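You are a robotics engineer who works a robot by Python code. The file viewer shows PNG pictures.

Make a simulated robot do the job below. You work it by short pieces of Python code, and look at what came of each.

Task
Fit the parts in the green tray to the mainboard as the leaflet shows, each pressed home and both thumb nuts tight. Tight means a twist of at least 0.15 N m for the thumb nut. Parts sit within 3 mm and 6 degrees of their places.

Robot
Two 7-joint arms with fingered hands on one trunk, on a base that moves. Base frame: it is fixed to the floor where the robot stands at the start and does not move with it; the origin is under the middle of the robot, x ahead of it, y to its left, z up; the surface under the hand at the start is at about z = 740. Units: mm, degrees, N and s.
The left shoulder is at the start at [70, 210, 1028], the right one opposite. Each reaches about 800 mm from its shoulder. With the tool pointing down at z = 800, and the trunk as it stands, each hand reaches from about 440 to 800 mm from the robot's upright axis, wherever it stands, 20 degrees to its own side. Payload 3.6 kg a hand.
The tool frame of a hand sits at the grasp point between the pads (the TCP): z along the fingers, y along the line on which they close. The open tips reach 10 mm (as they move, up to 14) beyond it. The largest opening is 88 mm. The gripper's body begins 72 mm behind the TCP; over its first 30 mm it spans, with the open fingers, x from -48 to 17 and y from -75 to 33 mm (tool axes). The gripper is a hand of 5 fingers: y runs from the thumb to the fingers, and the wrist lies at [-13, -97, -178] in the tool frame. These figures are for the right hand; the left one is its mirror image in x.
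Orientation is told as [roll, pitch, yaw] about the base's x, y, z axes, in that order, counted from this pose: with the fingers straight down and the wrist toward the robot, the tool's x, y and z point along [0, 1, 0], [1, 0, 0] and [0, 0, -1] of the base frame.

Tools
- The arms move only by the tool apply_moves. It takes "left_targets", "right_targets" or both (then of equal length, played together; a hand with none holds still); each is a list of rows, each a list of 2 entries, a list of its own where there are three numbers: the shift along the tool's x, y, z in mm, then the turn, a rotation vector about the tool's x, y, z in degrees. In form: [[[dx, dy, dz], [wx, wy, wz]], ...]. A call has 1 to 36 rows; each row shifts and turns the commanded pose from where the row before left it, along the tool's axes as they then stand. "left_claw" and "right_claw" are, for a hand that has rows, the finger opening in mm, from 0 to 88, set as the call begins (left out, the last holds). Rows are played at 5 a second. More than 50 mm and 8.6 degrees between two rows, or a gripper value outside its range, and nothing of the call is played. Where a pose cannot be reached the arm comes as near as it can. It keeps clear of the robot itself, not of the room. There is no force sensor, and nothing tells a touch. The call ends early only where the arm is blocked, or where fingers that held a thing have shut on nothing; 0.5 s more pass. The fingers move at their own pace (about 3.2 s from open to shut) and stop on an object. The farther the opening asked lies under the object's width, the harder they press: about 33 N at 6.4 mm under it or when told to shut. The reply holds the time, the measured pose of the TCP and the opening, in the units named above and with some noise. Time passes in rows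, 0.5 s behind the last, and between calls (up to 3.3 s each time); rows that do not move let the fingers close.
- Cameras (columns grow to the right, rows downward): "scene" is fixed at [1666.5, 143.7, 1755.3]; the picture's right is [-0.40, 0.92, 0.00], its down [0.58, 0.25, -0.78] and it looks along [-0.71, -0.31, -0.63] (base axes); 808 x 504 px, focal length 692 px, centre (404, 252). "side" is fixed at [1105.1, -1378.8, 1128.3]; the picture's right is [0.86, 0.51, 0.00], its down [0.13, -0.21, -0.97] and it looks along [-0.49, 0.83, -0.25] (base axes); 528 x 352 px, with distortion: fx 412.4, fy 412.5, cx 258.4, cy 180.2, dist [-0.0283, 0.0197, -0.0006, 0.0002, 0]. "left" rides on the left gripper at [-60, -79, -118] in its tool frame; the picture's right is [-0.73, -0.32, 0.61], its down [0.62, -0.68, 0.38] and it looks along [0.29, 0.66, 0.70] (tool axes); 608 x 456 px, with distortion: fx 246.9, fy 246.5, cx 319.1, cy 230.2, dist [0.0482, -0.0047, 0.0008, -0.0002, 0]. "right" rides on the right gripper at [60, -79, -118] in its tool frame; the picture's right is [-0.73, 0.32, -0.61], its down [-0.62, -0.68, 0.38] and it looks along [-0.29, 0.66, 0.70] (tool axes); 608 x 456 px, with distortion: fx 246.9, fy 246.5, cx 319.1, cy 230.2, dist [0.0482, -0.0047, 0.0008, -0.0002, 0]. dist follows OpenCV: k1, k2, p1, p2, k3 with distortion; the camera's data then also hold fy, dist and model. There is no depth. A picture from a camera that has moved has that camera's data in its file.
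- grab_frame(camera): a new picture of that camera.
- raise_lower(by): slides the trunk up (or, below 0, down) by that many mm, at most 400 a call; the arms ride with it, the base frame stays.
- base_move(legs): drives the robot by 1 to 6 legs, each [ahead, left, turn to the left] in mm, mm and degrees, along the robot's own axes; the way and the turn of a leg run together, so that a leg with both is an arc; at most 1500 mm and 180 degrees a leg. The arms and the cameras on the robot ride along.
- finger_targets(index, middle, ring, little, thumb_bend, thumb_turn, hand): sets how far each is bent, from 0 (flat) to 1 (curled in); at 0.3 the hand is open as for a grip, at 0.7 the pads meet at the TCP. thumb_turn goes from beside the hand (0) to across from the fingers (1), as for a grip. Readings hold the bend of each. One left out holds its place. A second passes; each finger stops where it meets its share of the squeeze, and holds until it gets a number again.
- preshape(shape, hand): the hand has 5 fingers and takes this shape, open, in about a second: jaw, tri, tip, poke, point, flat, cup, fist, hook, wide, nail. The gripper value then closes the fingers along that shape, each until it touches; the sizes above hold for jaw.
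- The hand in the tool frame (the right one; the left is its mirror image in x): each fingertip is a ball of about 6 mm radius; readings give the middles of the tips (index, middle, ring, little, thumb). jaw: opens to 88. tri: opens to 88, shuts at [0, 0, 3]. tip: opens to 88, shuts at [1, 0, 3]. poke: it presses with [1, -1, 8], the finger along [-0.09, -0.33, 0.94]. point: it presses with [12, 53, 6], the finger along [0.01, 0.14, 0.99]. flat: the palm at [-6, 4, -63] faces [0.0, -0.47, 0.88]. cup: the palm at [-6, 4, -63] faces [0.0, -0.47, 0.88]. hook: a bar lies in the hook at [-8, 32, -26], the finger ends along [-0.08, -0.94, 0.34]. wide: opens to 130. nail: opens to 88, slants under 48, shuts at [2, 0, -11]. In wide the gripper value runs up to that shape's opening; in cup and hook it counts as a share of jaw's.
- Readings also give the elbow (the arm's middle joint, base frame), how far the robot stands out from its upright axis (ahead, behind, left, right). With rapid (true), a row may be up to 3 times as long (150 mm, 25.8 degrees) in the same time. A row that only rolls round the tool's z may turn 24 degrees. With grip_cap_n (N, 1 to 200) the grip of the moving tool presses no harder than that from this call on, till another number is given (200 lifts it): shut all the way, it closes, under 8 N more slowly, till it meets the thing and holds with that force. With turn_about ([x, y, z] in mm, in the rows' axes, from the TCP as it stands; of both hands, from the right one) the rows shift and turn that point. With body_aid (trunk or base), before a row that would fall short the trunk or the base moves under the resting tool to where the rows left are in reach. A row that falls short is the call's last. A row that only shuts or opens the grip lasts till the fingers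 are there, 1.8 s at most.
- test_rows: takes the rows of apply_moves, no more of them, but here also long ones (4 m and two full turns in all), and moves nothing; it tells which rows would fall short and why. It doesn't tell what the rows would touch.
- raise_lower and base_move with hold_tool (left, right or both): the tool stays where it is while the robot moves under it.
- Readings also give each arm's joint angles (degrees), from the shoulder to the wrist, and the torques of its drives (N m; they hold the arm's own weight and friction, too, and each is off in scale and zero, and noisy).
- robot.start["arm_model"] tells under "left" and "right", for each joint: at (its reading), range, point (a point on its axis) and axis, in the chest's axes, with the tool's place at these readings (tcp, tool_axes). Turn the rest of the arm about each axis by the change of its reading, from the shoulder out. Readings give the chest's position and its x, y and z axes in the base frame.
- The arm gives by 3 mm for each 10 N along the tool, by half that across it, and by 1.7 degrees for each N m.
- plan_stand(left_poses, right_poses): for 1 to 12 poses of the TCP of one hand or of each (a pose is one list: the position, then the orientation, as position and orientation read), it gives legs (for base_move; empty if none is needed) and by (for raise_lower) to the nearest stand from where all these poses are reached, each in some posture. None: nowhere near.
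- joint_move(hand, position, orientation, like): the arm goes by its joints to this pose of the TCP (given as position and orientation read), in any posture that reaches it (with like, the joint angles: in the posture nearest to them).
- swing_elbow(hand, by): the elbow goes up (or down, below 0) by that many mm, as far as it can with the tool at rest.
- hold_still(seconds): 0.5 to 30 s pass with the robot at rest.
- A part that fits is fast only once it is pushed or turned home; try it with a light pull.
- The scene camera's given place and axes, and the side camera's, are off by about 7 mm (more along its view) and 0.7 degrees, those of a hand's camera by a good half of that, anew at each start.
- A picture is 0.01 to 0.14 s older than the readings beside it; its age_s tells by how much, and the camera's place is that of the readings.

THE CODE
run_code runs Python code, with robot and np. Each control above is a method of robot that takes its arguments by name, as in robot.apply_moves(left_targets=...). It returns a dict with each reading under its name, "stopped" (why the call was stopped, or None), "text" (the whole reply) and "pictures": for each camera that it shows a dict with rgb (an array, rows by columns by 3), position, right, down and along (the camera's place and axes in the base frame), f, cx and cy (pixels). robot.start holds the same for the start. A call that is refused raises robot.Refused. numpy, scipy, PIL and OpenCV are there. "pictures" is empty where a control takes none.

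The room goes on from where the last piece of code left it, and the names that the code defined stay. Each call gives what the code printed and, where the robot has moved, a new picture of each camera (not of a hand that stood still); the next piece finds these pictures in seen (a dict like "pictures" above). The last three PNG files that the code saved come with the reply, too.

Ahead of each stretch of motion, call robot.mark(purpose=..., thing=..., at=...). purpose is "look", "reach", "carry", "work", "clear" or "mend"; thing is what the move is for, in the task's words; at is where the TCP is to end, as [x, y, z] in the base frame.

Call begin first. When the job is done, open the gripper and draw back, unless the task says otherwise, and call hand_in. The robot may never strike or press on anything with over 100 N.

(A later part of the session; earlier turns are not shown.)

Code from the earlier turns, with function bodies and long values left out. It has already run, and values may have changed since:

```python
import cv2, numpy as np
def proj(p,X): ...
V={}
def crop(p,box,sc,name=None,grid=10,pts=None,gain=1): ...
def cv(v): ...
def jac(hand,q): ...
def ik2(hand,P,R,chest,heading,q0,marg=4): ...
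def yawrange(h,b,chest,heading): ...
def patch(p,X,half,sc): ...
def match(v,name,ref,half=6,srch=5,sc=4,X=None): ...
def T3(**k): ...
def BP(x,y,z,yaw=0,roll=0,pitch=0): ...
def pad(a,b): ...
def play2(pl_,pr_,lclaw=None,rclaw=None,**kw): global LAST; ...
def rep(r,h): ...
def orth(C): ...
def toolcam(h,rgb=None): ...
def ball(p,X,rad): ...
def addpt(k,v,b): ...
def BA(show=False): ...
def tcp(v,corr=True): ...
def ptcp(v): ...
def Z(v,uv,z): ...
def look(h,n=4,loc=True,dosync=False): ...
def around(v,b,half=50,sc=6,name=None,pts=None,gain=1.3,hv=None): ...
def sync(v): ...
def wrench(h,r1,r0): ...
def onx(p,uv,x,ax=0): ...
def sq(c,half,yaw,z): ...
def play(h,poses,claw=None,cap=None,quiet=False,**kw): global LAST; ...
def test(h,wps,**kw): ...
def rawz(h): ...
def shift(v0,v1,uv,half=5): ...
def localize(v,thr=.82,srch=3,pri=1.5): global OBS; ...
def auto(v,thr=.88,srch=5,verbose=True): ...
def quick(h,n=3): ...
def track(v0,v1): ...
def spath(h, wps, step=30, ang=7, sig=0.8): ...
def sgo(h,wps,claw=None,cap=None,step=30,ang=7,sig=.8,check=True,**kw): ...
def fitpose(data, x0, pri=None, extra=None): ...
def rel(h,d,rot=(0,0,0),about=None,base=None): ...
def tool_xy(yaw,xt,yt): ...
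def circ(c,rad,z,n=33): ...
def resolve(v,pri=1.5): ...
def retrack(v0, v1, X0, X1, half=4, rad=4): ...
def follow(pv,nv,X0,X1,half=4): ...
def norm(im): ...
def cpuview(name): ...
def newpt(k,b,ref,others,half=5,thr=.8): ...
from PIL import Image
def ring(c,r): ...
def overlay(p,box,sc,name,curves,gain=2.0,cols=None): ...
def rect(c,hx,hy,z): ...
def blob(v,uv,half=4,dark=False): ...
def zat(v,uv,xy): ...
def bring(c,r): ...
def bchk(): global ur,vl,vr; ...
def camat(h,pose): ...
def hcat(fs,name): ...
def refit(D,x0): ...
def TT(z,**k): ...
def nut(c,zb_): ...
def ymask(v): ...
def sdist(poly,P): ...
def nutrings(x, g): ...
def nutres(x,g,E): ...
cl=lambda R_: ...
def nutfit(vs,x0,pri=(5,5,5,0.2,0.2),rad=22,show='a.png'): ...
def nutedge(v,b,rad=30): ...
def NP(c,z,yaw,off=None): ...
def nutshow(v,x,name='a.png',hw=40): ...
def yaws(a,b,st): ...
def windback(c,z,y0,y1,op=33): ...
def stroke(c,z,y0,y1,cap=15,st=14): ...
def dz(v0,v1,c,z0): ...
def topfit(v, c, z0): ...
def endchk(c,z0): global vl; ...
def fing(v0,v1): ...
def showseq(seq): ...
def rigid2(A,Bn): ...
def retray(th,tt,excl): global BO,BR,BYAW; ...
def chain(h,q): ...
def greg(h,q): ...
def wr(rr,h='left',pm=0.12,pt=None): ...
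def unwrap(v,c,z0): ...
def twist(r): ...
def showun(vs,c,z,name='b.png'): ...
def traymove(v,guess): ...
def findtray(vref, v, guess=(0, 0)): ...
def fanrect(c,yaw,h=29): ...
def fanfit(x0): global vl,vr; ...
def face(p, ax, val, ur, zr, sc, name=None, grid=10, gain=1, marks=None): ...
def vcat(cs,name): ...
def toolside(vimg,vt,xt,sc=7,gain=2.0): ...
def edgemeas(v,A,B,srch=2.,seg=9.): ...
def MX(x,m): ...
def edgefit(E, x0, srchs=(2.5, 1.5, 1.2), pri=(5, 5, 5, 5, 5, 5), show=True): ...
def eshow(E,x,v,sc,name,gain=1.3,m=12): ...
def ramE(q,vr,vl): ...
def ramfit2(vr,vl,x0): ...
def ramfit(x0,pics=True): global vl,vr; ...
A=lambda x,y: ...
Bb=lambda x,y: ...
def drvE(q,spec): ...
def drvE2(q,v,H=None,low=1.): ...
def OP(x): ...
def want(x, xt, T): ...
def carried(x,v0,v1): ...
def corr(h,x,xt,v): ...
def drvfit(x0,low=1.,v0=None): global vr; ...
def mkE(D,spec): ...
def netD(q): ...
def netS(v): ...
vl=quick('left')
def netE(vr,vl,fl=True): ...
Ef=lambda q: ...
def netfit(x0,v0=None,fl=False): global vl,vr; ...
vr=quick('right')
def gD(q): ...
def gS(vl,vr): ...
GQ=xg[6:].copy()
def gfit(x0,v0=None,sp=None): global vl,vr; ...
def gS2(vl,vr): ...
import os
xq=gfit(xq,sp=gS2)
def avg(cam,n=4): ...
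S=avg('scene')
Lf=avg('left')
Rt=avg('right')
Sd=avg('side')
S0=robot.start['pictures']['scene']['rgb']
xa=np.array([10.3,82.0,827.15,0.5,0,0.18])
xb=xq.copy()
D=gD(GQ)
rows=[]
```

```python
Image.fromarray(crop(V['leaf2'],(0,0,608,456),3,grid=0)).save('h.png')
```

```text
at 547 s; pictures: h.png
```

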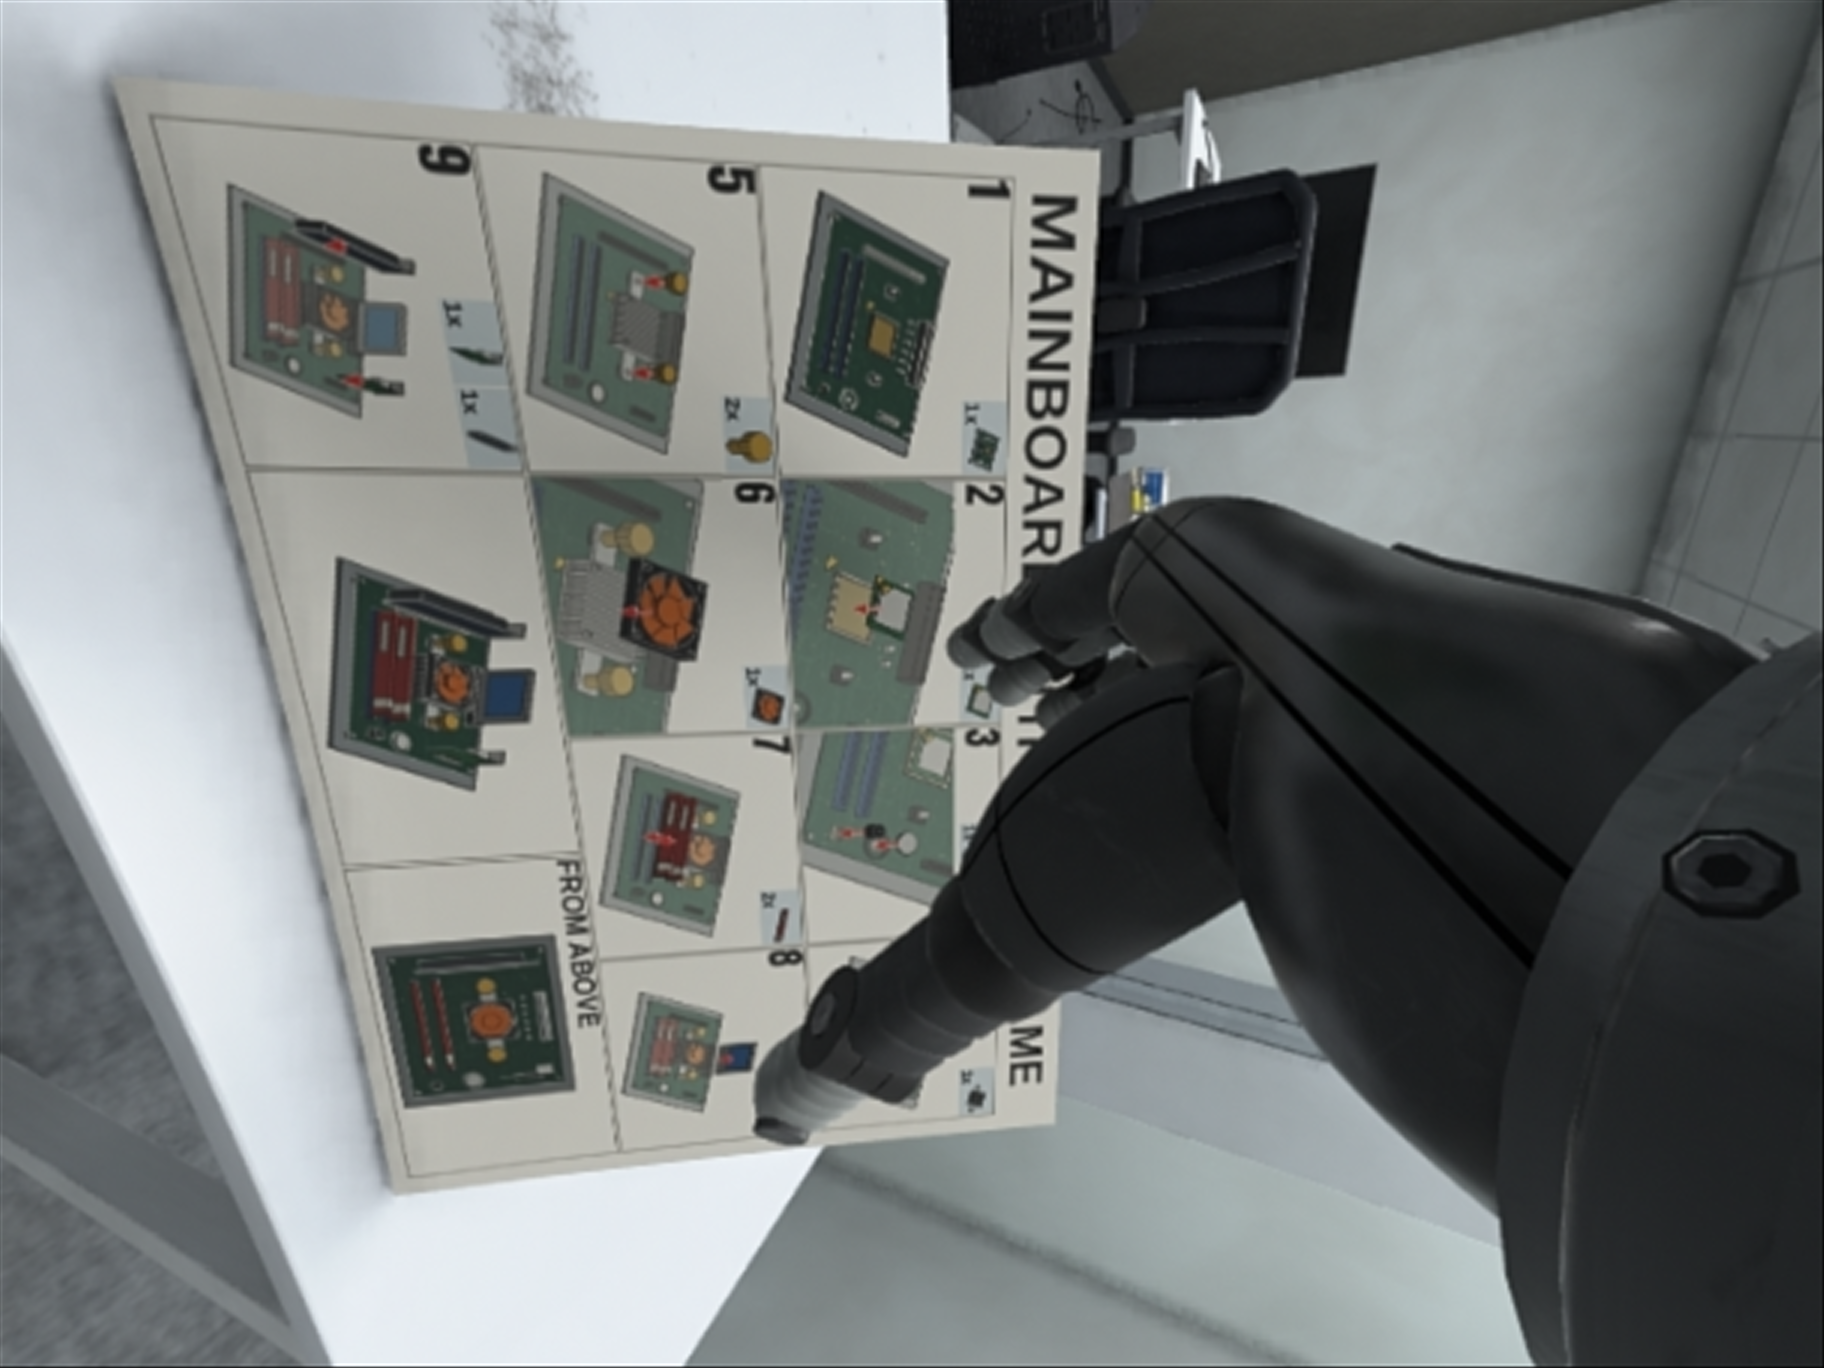

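View /workdir/runs/start0/h.png

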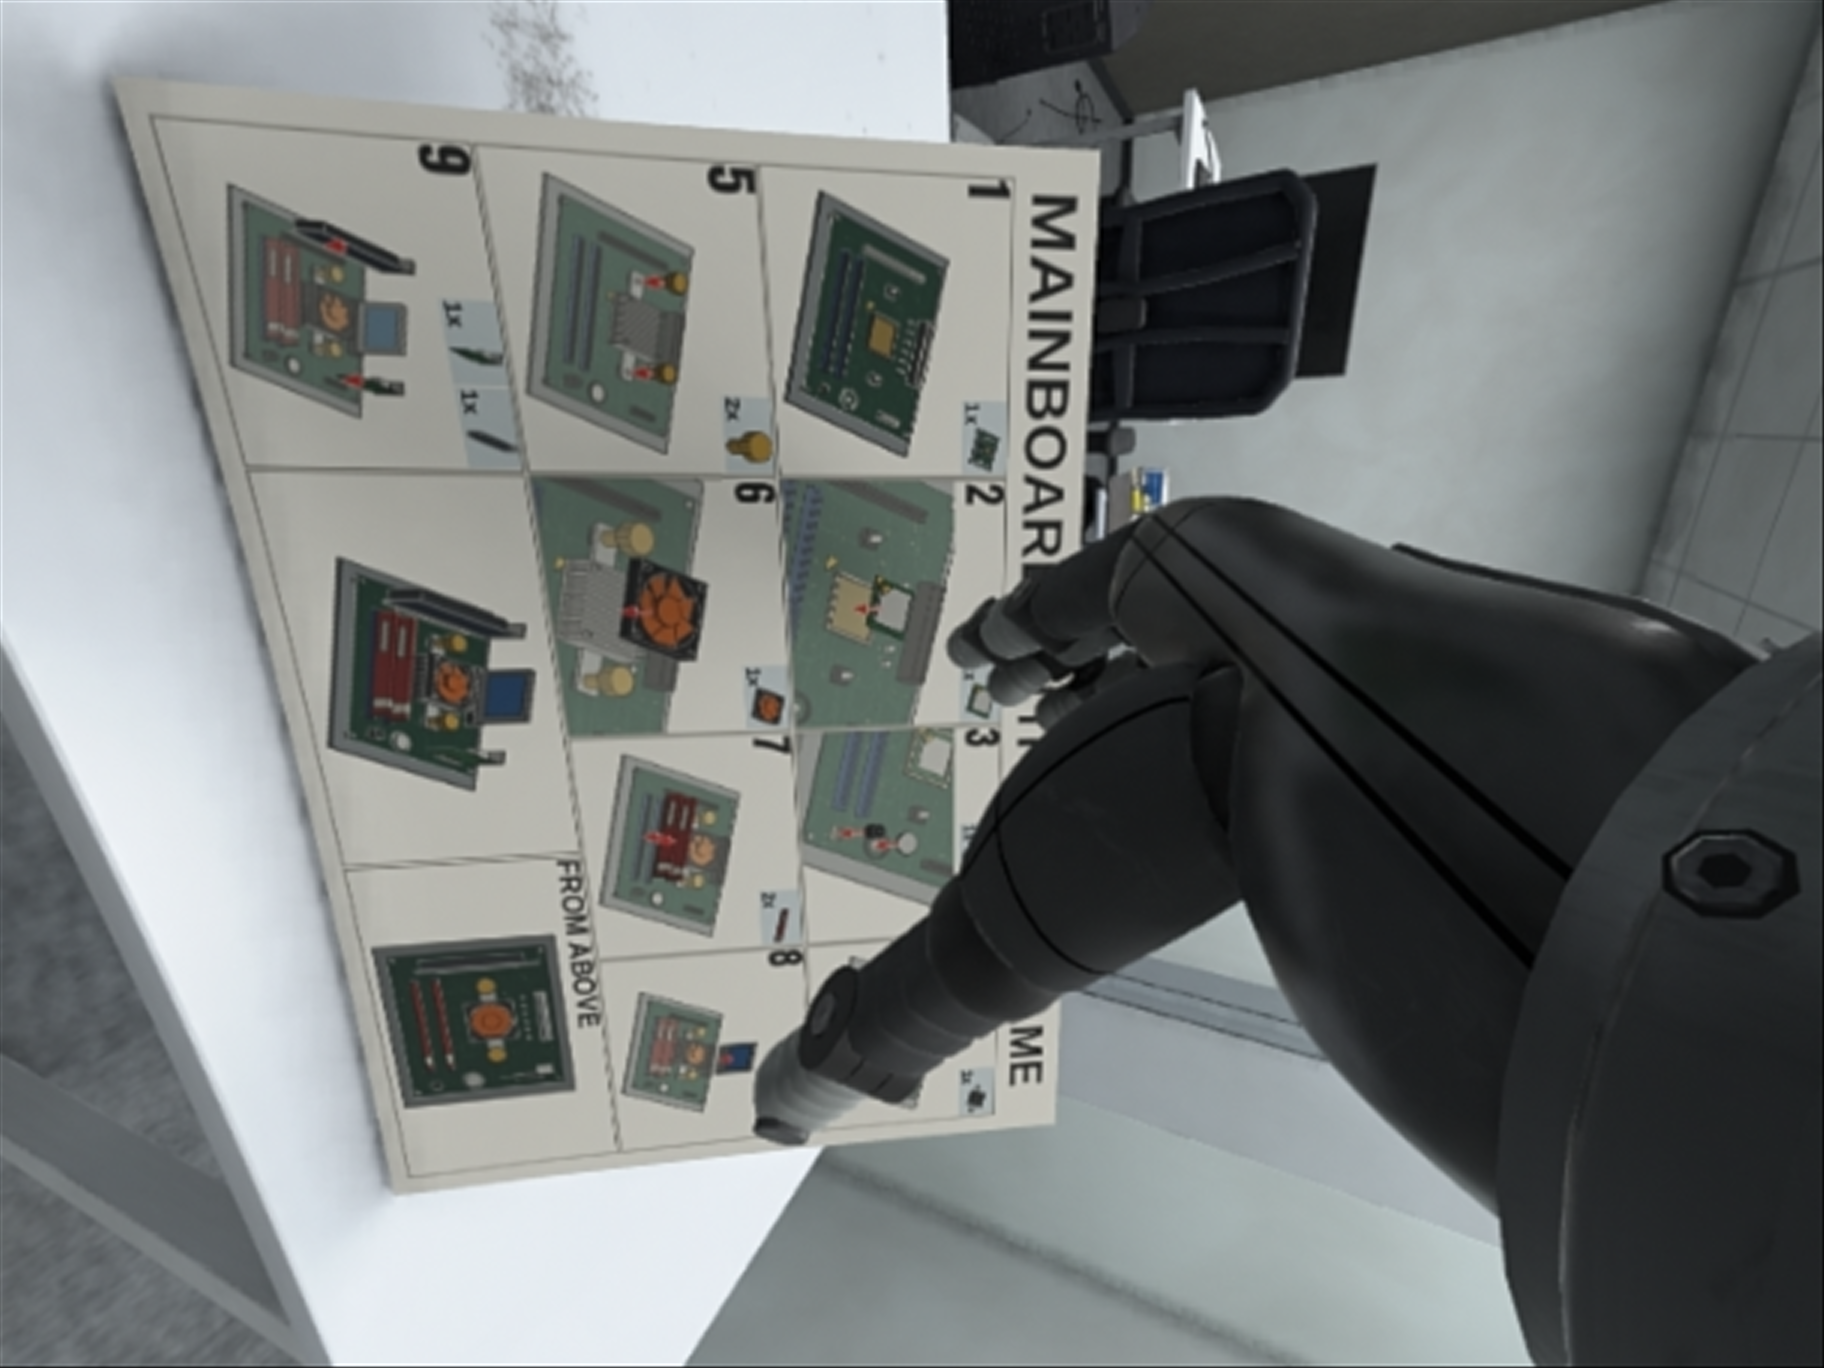

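Request:
hand_in()

```text
Handed in.
```

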